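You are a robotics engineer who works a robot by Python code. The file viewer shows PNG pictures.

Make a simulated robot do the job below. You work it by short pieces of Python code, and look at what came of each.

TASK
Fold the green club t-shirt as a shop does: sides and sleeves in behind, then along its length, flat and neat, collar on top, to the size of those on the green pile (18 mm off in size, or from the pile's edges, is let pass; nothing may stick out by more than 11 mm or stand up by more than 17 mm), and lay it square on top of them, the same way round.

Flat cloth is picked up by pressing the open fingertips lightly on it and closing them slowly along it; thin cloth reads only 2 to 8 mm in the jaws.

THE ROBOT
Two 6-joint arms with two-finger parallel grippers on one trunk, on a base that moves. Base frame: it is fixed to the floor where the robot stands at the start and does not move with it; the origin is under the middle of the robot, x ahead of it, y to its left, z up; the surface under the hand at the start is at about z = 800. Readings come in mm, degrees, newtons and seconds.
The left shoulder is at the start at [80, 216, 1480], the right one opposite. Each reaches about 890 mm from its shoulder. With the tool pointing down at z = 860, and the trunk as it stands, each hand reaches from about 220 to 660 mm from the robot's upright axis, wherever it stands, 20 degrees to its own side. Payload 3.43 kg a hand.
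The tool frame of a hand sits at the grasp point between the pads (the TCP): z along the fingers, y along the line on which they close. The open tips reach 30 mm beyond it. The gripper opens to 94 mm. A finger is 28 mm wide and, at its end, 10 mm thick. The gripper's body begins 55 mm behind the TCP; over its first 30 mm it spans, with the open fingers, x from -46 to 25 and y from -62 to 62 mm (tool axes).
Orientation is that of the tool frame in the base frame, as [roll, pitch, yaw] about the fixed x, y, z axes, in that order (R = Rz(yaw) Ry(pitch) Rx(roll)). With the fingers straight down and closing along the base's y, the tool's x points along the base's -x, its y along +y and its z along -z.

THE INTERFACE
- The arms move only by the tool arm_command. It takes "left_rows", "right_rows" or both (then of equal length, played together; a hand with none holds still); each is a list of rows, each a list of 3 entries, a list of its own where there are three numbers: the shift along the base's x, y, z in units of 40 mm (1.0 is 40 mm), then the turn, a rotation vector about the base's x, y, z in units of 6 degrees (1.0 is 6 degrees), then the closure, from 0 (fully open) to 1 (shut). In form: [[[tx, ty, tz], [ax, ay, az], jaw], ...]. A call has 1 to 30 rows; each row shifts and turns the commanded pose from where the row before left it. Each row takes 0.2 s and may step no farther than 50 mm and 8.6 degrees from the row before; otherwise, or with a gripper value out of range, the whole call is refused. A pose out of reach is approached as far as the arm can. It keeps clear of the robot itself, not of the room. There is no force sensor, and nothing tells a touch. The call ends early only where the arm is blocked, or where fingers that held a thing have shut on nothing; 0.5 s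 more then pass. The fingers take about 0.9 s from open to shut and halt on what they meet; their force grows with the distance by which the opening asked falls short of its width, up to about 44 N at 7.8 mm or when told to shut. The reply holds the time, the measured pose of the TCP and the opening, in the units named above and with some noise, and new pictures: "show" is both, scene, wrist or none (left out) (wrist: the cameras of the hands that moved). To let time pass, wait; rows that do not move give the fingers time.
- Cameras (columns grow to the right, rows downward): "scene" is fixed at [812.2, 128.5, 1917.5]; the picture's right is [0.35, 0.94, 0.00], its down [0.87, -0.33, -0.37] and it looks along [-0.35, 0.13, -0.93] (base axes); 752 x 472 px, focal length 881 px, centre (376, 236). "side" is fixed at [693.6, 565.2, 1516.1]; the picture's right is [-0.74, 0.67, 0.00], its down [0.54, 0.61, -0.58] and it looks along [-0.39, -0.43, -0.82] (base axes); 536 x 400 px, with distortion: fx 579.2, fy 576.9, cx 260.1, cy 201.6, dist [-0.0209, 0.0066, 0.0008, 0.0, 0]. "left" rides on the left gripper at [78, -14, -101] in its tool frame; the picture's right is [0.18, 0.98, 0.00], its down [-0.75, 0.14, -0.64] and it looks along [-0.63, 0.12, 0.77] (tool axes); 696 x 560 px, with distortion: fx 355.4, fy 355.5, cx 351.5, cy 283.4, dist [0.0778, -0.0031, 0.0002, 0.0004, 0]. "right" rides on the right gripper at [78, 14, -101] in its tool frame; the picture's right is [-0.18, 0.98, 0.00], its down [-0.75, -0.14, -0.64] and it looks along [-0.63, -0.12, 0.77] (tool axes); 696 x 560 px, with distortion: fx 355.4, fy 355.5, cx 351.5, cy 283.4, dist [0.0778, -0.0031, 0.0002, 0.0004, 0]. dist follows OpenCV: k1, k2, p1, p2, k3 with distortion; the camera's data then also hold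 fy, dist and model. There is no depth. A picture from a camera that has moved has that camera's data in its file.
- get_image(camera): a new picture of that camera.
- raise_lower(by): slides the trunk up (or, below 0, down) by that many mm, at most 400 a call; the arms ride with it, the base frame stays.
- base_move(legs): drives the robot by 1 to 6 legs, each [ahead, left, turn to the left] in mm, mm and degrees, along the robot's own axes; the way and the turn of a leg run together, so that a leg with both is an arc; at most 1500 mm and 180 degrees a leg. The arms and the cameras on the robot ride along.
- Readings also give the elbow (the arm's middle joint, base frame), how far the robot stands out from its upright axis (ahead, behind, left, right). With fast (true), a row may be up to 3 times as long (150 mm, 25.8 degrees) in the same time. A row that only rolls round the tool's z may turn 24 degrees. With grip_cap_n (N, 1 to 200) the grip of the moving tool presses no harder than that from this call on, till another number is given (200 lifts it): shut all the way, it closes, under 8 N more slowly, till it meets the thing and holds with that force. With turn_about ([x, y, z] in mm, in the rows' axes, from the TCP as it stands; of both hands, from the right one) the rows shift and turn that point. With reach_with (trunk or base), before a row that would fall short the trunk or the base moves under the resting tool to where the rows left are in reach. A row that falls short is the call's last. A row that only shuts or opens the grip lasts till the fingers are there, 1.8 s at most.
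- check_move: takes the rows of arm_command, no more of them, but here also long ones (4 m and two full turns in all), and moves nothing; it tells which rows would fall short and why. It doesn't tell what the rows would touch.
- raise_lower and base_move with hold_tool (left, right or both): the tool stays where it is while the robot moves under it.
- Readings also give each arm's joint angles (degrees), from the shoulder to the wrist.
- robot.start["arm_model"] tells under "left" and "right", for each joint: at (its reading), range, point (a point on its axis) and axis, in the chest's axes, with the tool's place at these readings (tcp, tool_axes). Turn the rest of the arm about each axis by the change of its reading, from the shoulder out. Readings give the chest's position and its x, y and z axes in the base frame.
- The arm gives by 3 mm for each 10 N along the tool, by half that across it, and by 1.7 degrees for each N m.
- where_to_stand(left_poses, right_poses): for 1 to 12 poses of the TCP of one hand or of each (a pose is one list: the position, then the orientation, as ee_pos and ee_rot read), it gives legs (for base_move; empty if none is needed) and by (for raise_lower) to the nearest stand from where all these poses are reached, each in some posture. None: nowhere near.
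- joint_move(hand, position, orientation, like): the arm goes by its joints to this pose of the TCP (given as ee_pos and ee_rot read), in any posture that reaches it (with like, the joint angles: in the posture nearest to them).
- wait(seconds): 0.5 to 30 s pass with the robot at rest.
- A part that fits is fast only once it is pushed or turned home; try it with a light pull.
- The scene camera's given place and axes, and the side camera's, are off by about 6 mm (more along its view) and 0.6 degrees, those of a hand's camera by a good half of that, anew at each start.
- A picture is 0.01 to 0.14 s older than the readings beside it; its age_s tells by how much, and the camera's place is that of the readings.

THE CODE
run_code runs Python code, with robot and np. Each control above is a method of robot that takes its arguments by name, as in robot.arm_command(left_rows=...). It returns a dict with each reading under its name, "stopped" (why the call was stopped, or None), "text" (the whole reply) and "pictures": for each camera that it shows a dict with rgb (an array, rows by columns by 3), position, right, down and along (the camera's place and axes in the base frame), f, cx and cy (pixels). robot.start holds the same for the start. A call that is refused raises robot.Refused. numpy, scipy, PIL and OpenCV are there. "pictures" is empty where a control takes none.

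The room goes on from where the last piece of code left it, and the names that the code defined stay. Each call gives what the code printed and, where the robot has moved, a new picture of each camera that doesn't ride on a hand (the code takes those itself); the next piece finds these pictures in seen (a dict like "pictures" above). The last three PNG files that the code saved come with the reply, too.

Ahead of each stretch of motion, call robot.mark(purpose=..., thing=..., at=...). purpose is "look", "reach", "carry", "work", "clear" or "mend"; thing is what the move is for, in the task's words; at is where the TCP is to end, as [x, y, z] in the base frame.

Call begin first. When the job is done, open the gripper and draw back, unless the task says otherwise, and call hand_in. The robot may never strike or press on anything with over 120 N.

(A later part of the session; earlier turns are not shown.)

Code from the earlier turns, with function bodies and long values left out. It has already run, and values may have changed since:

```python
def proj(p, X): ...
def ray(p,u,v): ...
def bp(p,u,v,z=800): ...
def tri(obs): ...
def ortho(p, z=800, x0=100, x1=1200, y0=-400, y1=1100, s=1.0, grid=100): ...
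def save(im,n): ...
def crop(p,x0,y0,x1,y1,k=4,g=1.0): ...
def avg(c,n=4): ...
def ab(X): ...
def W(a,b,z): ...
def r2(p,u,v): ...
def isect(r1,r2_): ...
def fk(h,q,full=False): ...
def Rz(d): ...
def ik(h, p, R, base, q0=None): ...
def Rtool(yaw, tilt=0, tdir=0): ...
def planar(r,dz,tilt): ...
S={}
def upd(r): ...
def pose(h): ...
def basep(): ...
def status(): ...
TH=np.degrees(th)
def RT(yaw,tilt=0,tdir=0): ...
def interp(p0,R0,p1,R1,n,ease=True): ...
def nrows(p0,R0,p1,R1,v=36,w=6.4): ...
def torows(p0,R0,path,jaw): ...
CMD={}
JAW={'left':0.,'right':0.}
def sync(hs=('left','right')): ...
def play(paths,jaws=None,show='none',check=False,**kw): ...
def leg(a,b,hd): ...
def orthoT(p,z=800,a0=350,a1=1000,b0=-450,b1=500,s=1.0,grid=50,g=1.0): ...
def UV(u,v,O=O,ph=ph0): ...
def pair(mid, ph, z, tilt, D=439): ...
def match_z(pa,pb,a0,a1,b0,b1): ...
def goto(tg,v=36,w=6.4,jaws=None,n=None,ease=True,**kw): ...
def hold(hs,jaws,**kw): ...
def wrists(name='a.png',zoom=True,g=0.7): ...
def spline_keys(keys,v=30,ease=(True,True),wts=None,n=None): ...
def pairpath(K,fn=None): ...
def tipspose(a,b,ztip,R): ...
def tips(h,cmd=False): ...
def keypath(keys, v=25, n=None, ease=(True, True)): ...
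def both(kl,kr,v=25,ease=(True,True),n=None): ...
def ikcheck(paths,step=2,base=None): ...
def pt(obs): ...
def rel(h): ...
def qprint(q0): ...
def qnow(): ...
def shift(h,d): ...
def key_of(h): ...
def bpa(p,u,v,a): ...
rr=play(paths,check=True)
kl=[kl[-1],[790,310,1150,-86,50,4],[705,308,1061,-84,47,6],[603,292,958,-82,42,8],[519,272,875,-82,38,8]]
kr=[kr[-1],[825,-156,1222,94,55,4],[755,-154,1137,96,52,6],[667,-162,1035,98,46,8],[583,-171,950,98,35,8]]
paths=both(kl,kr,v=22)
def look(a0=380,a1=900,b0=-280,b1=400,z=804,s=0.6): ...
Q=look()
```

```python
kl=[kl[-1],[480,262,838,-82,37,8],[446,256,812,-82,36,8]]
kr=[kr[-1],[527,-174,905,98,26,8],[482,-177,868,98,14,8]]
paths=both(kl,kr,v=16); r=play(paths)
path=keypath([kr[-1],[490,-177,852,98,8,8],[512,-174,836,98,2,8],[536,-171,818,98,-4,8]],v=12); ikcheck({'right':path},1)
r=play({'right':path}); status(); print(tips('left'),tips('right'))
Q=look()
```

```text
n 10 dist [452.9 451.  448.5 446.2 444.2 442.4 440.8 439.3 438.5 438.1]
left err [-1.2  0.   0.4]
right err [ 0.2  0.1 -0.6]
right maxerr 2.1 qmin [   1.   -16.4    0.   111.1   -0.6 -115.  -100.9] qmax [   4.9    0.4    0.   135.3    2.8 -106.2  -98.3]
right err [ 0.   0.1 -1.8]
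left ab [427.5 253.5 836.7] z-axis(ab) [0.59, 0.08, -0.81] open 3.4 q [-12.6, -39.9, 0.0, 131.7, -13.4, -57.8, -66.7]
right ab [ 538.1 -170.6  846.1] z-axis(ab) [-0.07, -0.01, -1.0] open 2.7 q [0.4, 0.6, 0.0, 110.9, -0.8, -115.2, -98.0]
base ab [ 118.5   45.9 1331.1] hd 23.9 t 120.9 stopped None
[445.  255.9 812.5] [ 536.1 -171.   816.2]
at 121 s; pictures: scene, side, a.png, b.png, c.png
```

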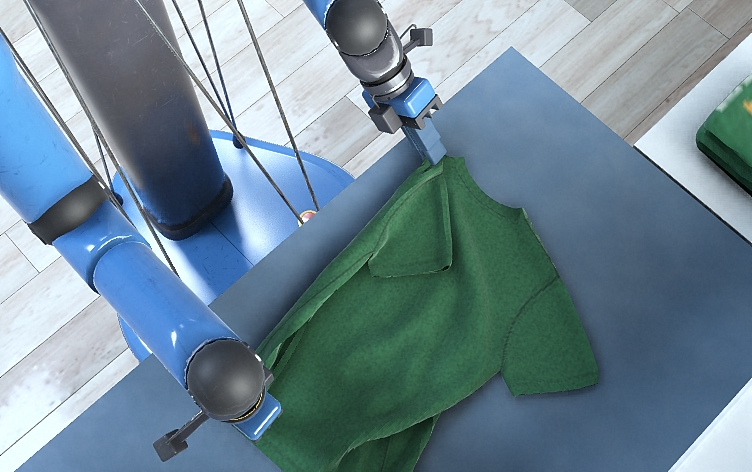

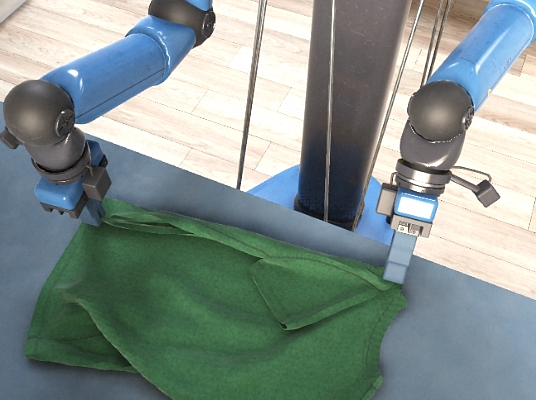

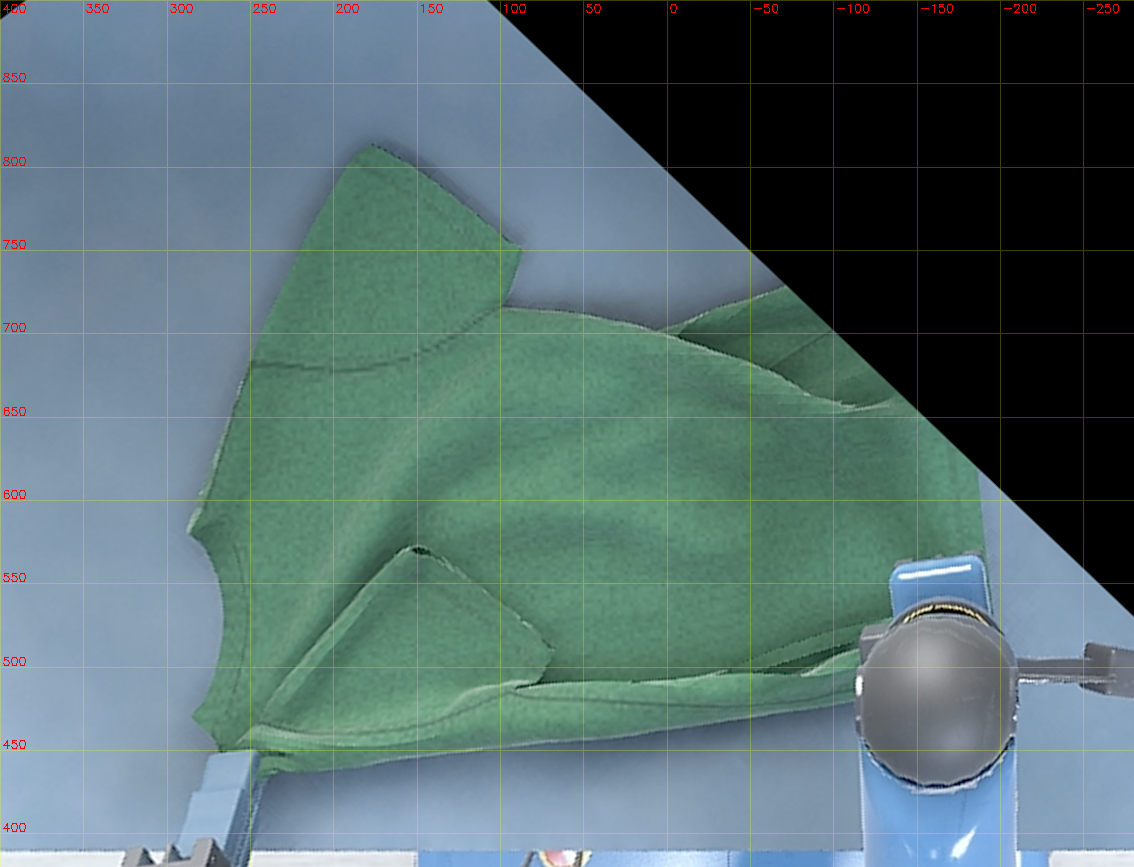

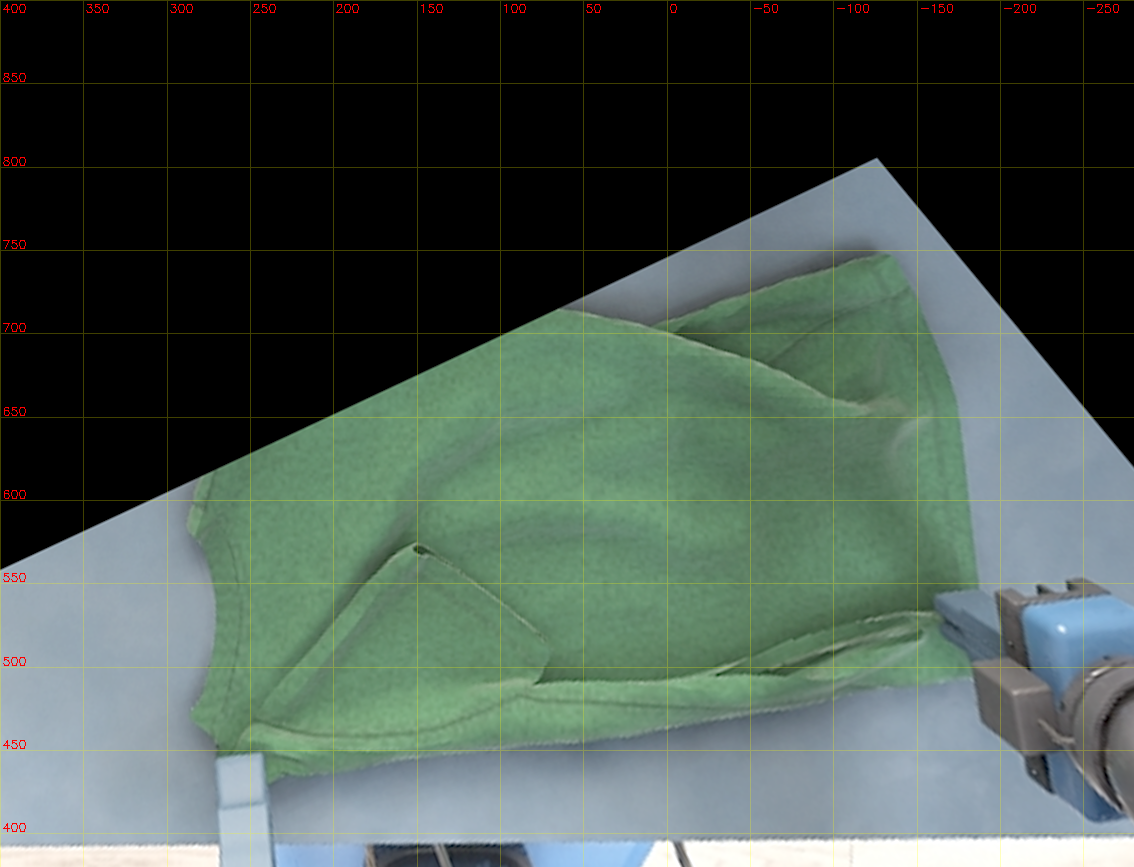

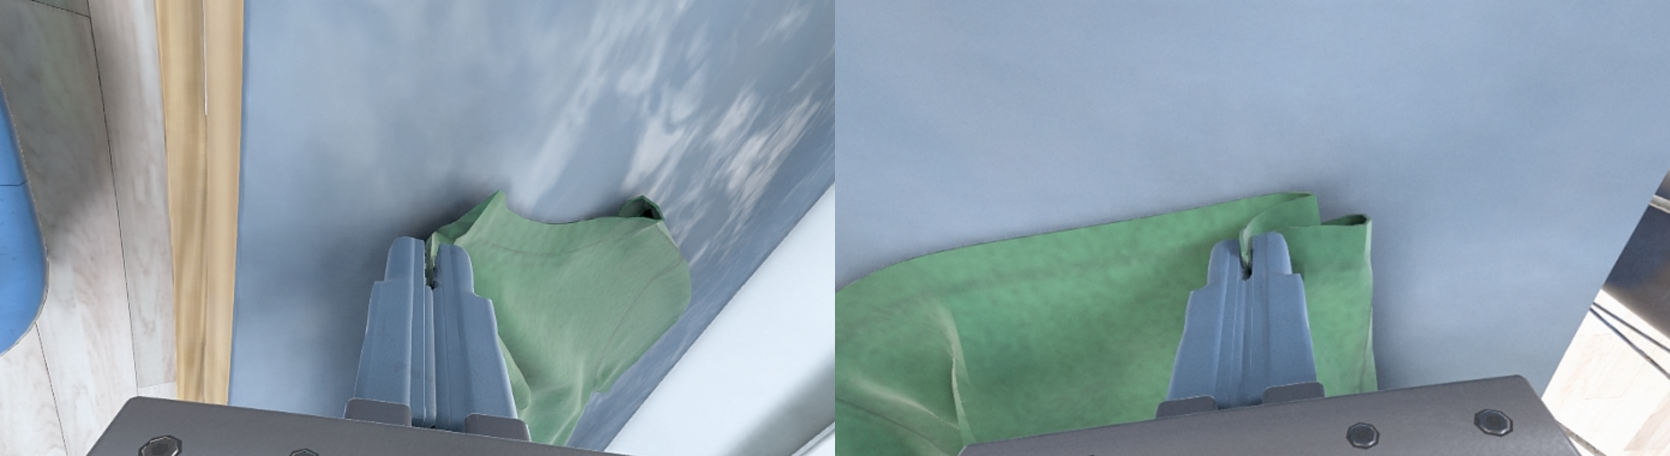

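```python
robot.mark(purpose='clear',thing='green club t-shirt',at=W(480,290,990).tolist())
hold(['left','right'],{'left':[0.8],'right':[0.72]})
kl=[[446,256,812,-82,36,8],[420,252,848,-82,35,8],[440,275,910,-84,28,8],[560,330,985,-88,22,4]]
kr=[[536,-171,818,98,-4,8],[545,-170,850,98,2,8],[575,-185,905,98,12,8],[660,-215,975,98,22,8]]
paths=both(kl,kr,v=24); ikcheck(paths,1); n=len(paths['left'])
jw=np.interp(np.arange(n),[0,3,n-1],[0.75,0.72,0.5])
r=play(paths,{'left':np.maximum(jw,np.interp(np.arange(n),[0,2,4],[0.8,0.8,0])),'right':np.minimum(jw,0.72)}); status()
Q=look()
```

```text
left err [-1.   0.1  0.1]
right err [ 0.   0.1 -2.1]
n 13 dist [436.2 437.8 440.8 450.  465.  479.8 492.3 504.5 516.5 528.6 540.8 549.7 554.2]
left maxerr 18.9 qmin [ -18.4  -43.5    0.   133.1  -16.2 -115.   -98.1] qmax [ 11.5   0.9   0.  147.    3.6 -59.5 -61.4]
right maxerr 2.8 qmin [   1.    -0.4    0.   112.6   -0.5 -115.  -102.9] qmax [  10.    14.8    0.   126.2    6.9 -114.7  -98.3]
left err [-135.4  -67.9 -101.6]
right err [-89.   36.7 -85.5]
left ab [413.4 261.3 911.2] z-axis(ab) [0.51, 0.07, -0.86] open 28.5 q [-8.1, -38.9, 0.0, 146.6, -8.0, -78.1, -76.2]
right ab [ 559.9 -179.9  917.3] z-axis(ab) [0.17, 0.02, -0.99] open 29.6 q [3.3, 0.8, 0.0, 123.9, 1.7, -115.2, -99.6]
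base ab [ 118.4   46.  1331.1] hd 23.9 t 123.7 stopped None
at 124 s; pictures: scene, side, a.png, b.png, c.png
```

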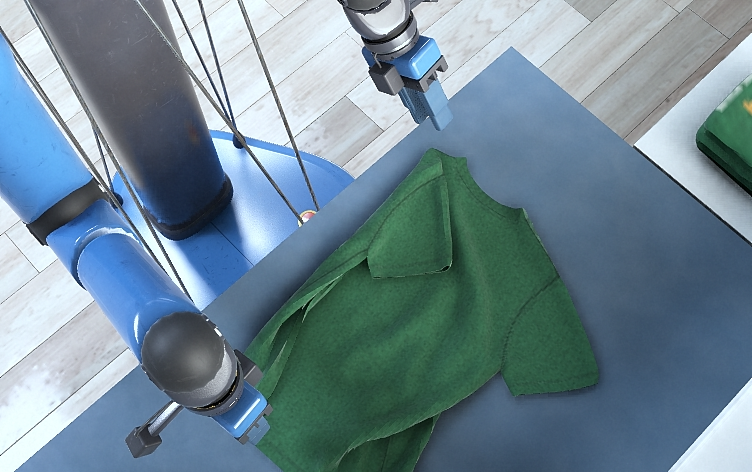

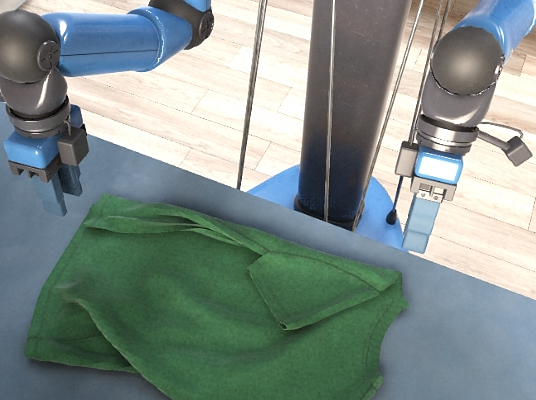

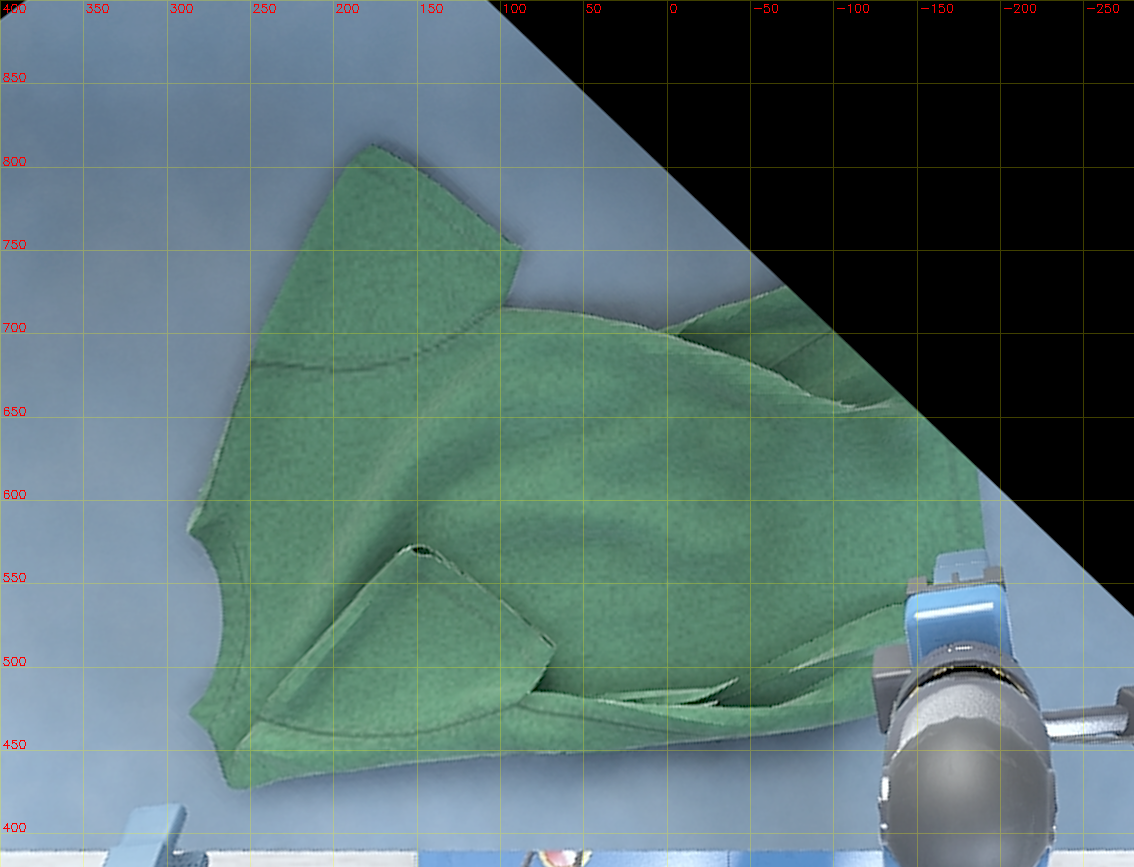

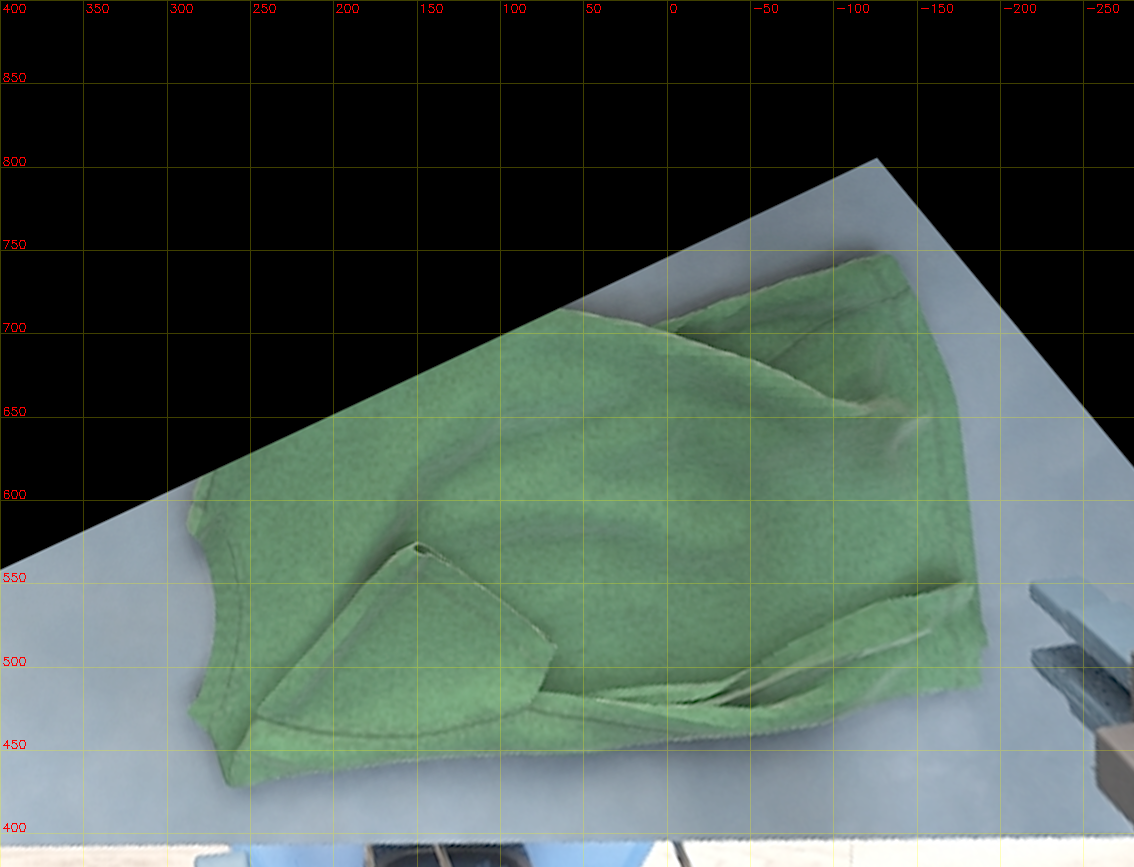

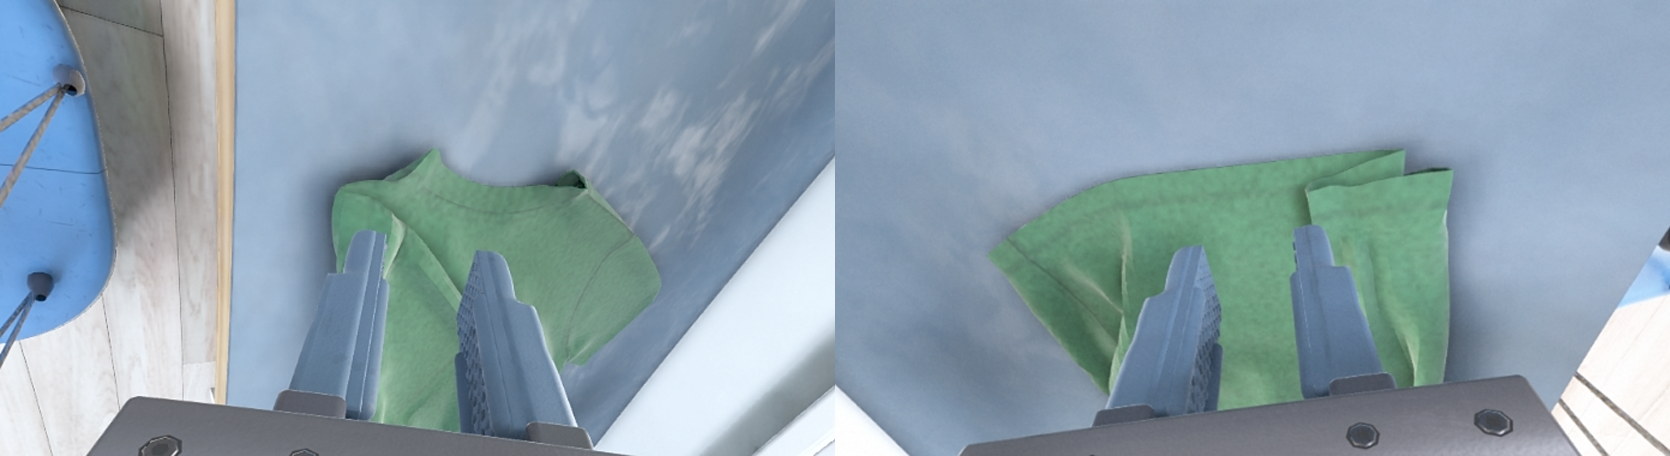

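```python
sync()
def safeplay(paths,jaws=None,**kw):
    args={h+'_rows':torows(*CMD[h],paths[h],(jaws or {}).get(h,JAW[h])) for h in paths}
    t=robot.check_move(**args)['text']
    if 'every row' not in t:
        print('NOT PLAYED:',t); ikcheck(paths,1); raise RuntimeError('out of reach')
    return play(paths,jaws,**kw)
kl0,kr0=key_of('left'),key_of('right')
kl=[kl0,[520,245,892,-92,26,4],[660,195,885,-112,12,0],[762,157,868,-124,0,0]]
kr=[kr0,[620,-170,885,100,8,8],[690,-145,878,102,4,8],[738,-118,868,105,0,8]]
paths=both(kl,kr,v=26); n=len(paths['left'])
robot.mark(purpose='mend',thing='green club t-shirt, far sleeve and hem corner',at=W(762,157,831).tolist())
r=safeplay(paths,{'left':0.5,'right':0.45}); status()
Q={c:avg(c,4) for c in ['scene','side','left','right']}
save(np.hstack([crop(Q['left'],100,0,600,340,1.6,0.7),crop(Q['right'],100,0,600,340,1.6,0.7)]),'a.png')
save(np.hstack([orthoT(Q['left'],805,660,860,60,260,0.25,grid=20,g=0.7),orthoT(Q['right'],805,620,820,-220,-20,0.25,grid=20,g=0.7)]),'b.png')
```

```text
n 14 dist [460.  452.8 441.4 428.8 414.6 398.6 381.3 363.5 346.  328.9 311.5 294.1 282.  276. ]
left err [ 0.2 -0.2  0.7]
right err [-0.5 -0.4  1.3]
left ab [762.2 156.8 898.7] z-axis(ab) [-0.0, -0.0, -1.0] open 47.5 q [-11.2, 39.3, 0.0, 62.7, 0.1, -102.0, -113.4]
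right ab [ 737.5 -118.4  899.3] z-axis(ab) [-0.01, 0.0, -1.0] open 51.7 q [-4.6, 32.4, 0.0, 75.0, 0.1, -107.7, -99.3]
base ab [ 118.4   46.  1331.1] hd 23.9 t 127.0 stopped None
at 127 s; pictures: scene, side, a.png, b.png
```

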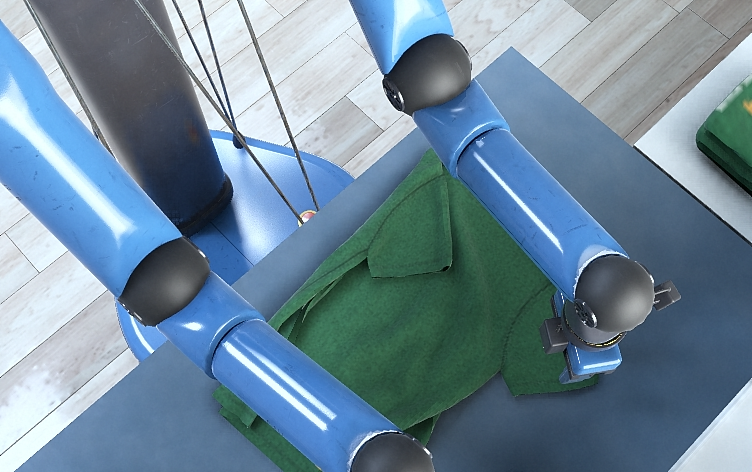

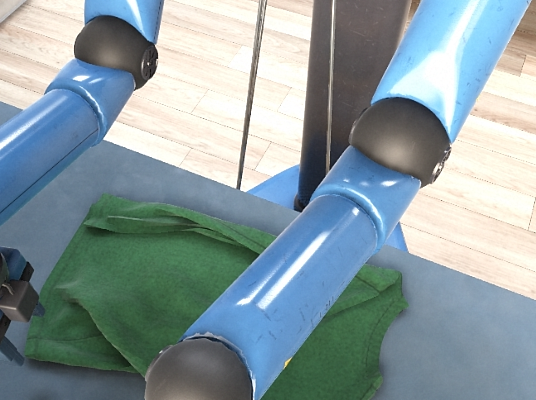

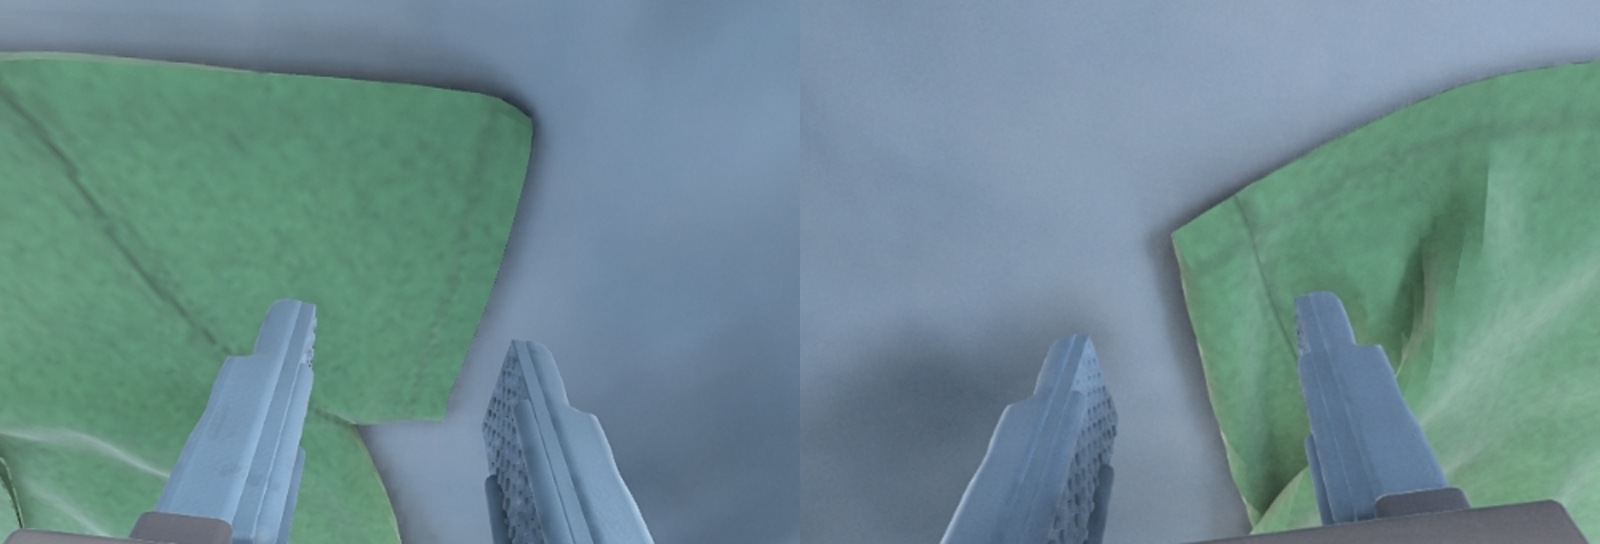

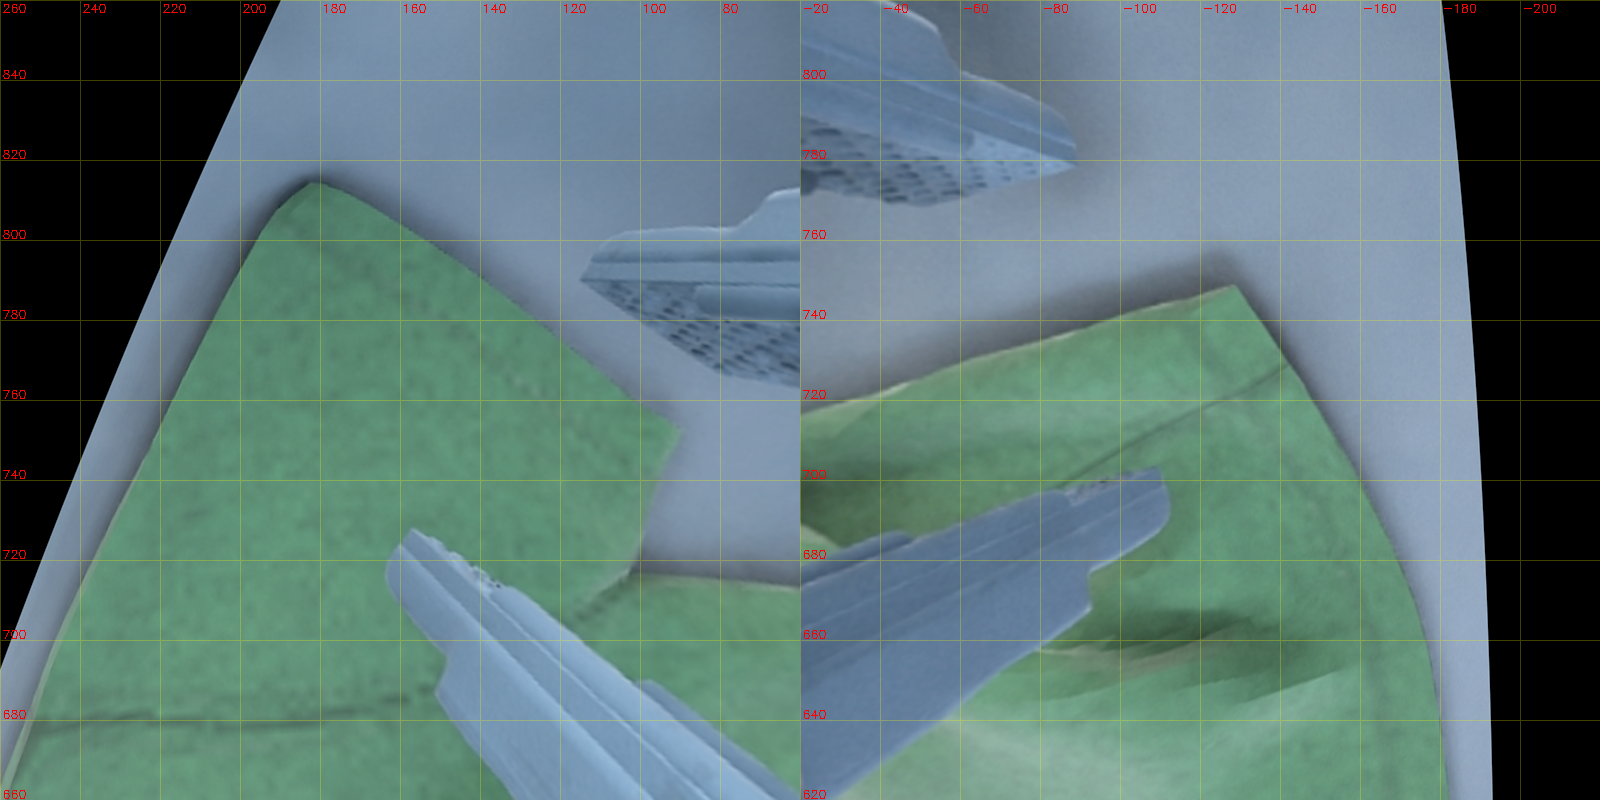

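```python
B=avg('scene',8); B2=avg('side',8)
save(crop(B,200,260,380,460,7,0.6),'a.png'); save(crop(B2,60,180,280,280,7,0.6),'b.png')
save(crop(Q['right'],400,0,696,260,4,0.7),'c.png')
```

```text
at 127 s; pictures: a.png, b.png, c.png
```

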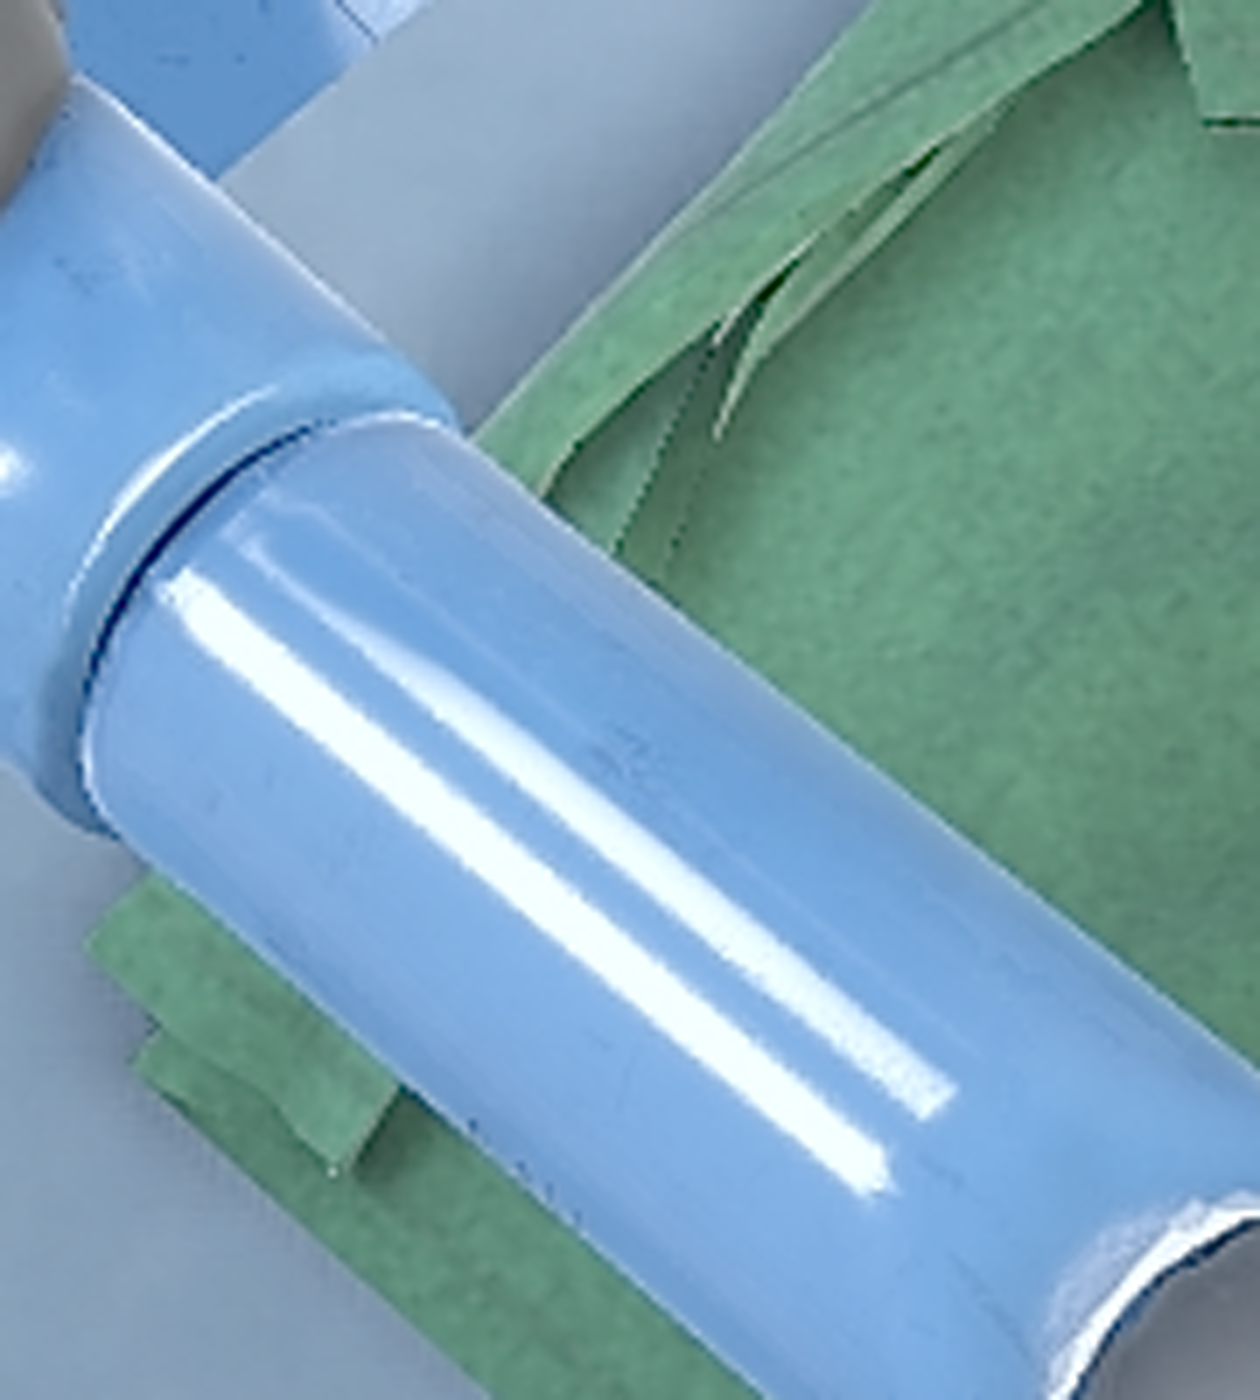

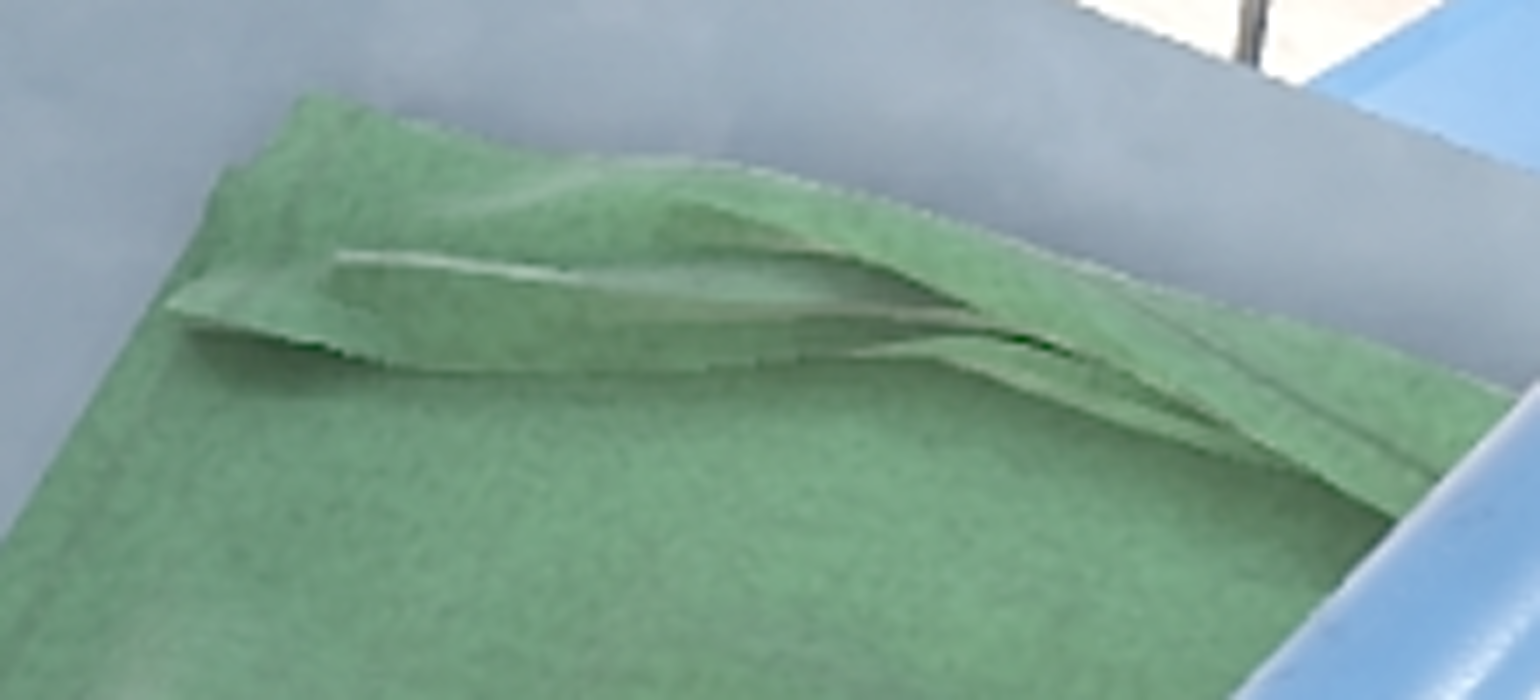

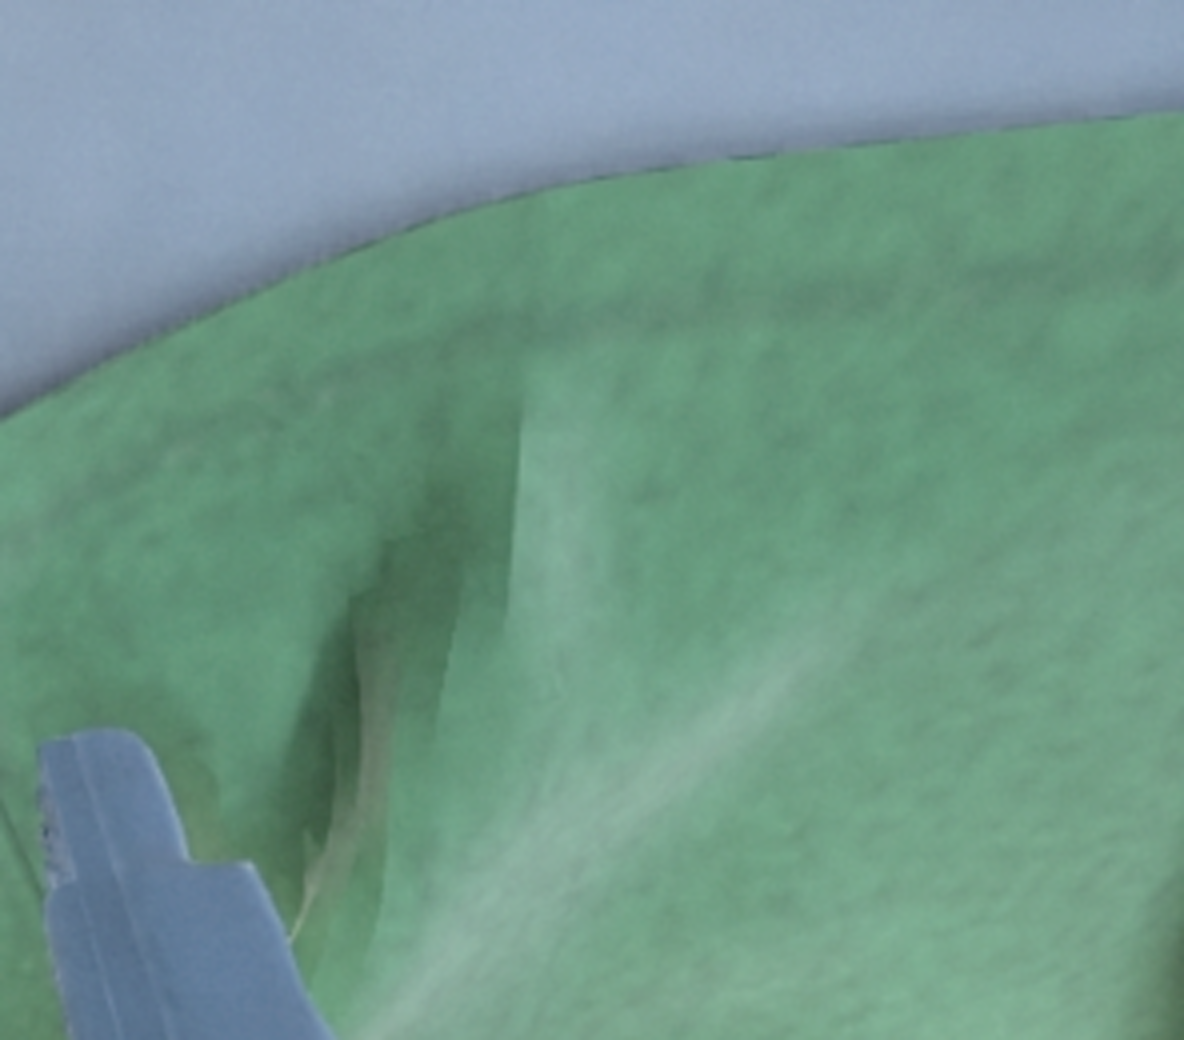

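```python
robot.mark(purpose='mend',thing='green club t-shirt, hem corners',at=W(738,-108,831).tolist())
r=upd(robot.base_move(legs=[leg(120,-95,TH)])); sync(); status()
kl0,kr0=key_of('left'),key_of('right'); print(np.array(kl0),np.array(kr0))
def armclear(paths,base=None,step=1):
    # least distance between the two arms' centre lines (elbow-wrist-tip)
    qs={h:S[h+'_joint angles'] for h in ('left','right')}; out=[]
    n=max(len(p) for p in paths.values())
    for i in range(0,n,step):
        segs={}
        for h in qs:
            p,R=paths[h][i] if h in paths else CMD[h]
            qs[h],e,pts=ik(h,p,R,base or basep(),qs[h]); t=np.linspace(0,1,12)[:,None]
            cam=p+R@np.array([95,0,-101.])
            segs[h]=np.vstack([pts[1]+(pts[3]-pts[1])*t,pts[3]+(pts[5]-pts[3])*t,pts[5]+(p-55*R[:,2]-pts[5])*t,cam[None]])
        out.append(np.min(np.linalg.norm(segs['left'][:,None]-segs['right'][None],axis=2)))
    return np.round(out).astype(int)
for yl in (-74,106):
    print(ik('left',*tipspose(738,-108,800,RT(yl)),basep())[:2])
print(ik('right',*tipspose(488,-165,800,RT(98)),basep())[:2],ik('right',*tipspose(488,-165,860,RT(98,8,8)),basep())[:2])
kl=[kl0,[750,-50,870,-98,0,0],[738,-108,862,-74,0,0]]
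kr=[kr0,[600,-225,872,101,5,8],[488,-167,858,98,8,8]]
paths=both(kl,kr,v=26); print(armclear(paths))
r=safeplay(paths,{'left':0.45,'right':0.6}); status()
Q={c:avg(c,4) for c in ['scene','side','left','right']}
save(np.hstack([crop(Q['left'],100,0,600,340,1.6,0.7),crop(Q['right'],100,0,600,340,1.6,0.7)]),'a.png')
save(np.hstack([orthoT(Q['left'],805,620,820,-220,-20,0.25,grid=20,g=0.7),orthoT(Q['right'],805,420,620,-240,-40,0.25,grid=20,g=0.7)]),'b.png')
save(crop(Q['right'],180,40,440,240,6,0.6),'c.png')
```

```text
left ab [765.5   9.6 898.4] z-axis(ab) [-0.0, -0.0, -1.0] open 47.5 q [-11.2, 39.3, 0.0, 62.6, 0.1, -101.9, -113.3]
right ab [ 737.2 -265.1  898.8] z-axis(ab) [-0.01, 0.0, -1.0] open 51.7 q [-4.6, 32.4, 0.0, 74.9, 0.1, -107.6, -99.3]
base ab [ 120.5  -95.  1331.1] hd 23.1 t 129.0 stopped None
[ 765.5    9.6  868.4 -124.5    0.1 -124.5] [ 737.  -265.   868.8  104.1    0.4  160.5]
(array([-23.2,  41.8,   0. ,  45.6,   0. , -87.5, -51. ]), np.float64(4.199299509600468e-13))
(array([-23.2,  41.8,   0. ,  45.7,   0. , -87.5, 129. ]), np.float64(3.609984286534127e-13))
(array([ -26.7,   -4.3,    0. ,  113.2,   -0. , -108.9,  -71.1]), np.float64(4.8878296384354753e-11)) (array([ -28.8,   -6.3,    0. ,  126.1,   -3.1, -112.3,  -70.4]), np.float64(3.8343773741685995e-13))
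n 12 dist [271.5 262.7 251.5 242.1 235.2 231.1 229.9 231.6 236.5 244.7 252.4 256.9]
[272 264 255 247 236 223 213 202 191 180 172 168]
left err [0.3 0.7 0.1]
right err [0.  0.6 0.3]
left ab [ 738.3 -107.3  892.1] z-axis(ab) [-0.0, 0.0, -1.0] open 51.5 q [-23.2, 41.2, 0.0, 58.0, -0.1, -99.3, -51.0]
right ab [ 483.9 -167.   888. ] z-axis(ab) [0.14, 0.02, -0.99] open 37.6 q [-28.4, -6.5, 0.0, 126.0, -3.2, -112.0, -70.8]
base ab [ 120.5  -94.8 1331.1] hd 23.1 t 131.7 stopped None
at 132 s; pictures: scene, side, a.png, b.png, c.png
```

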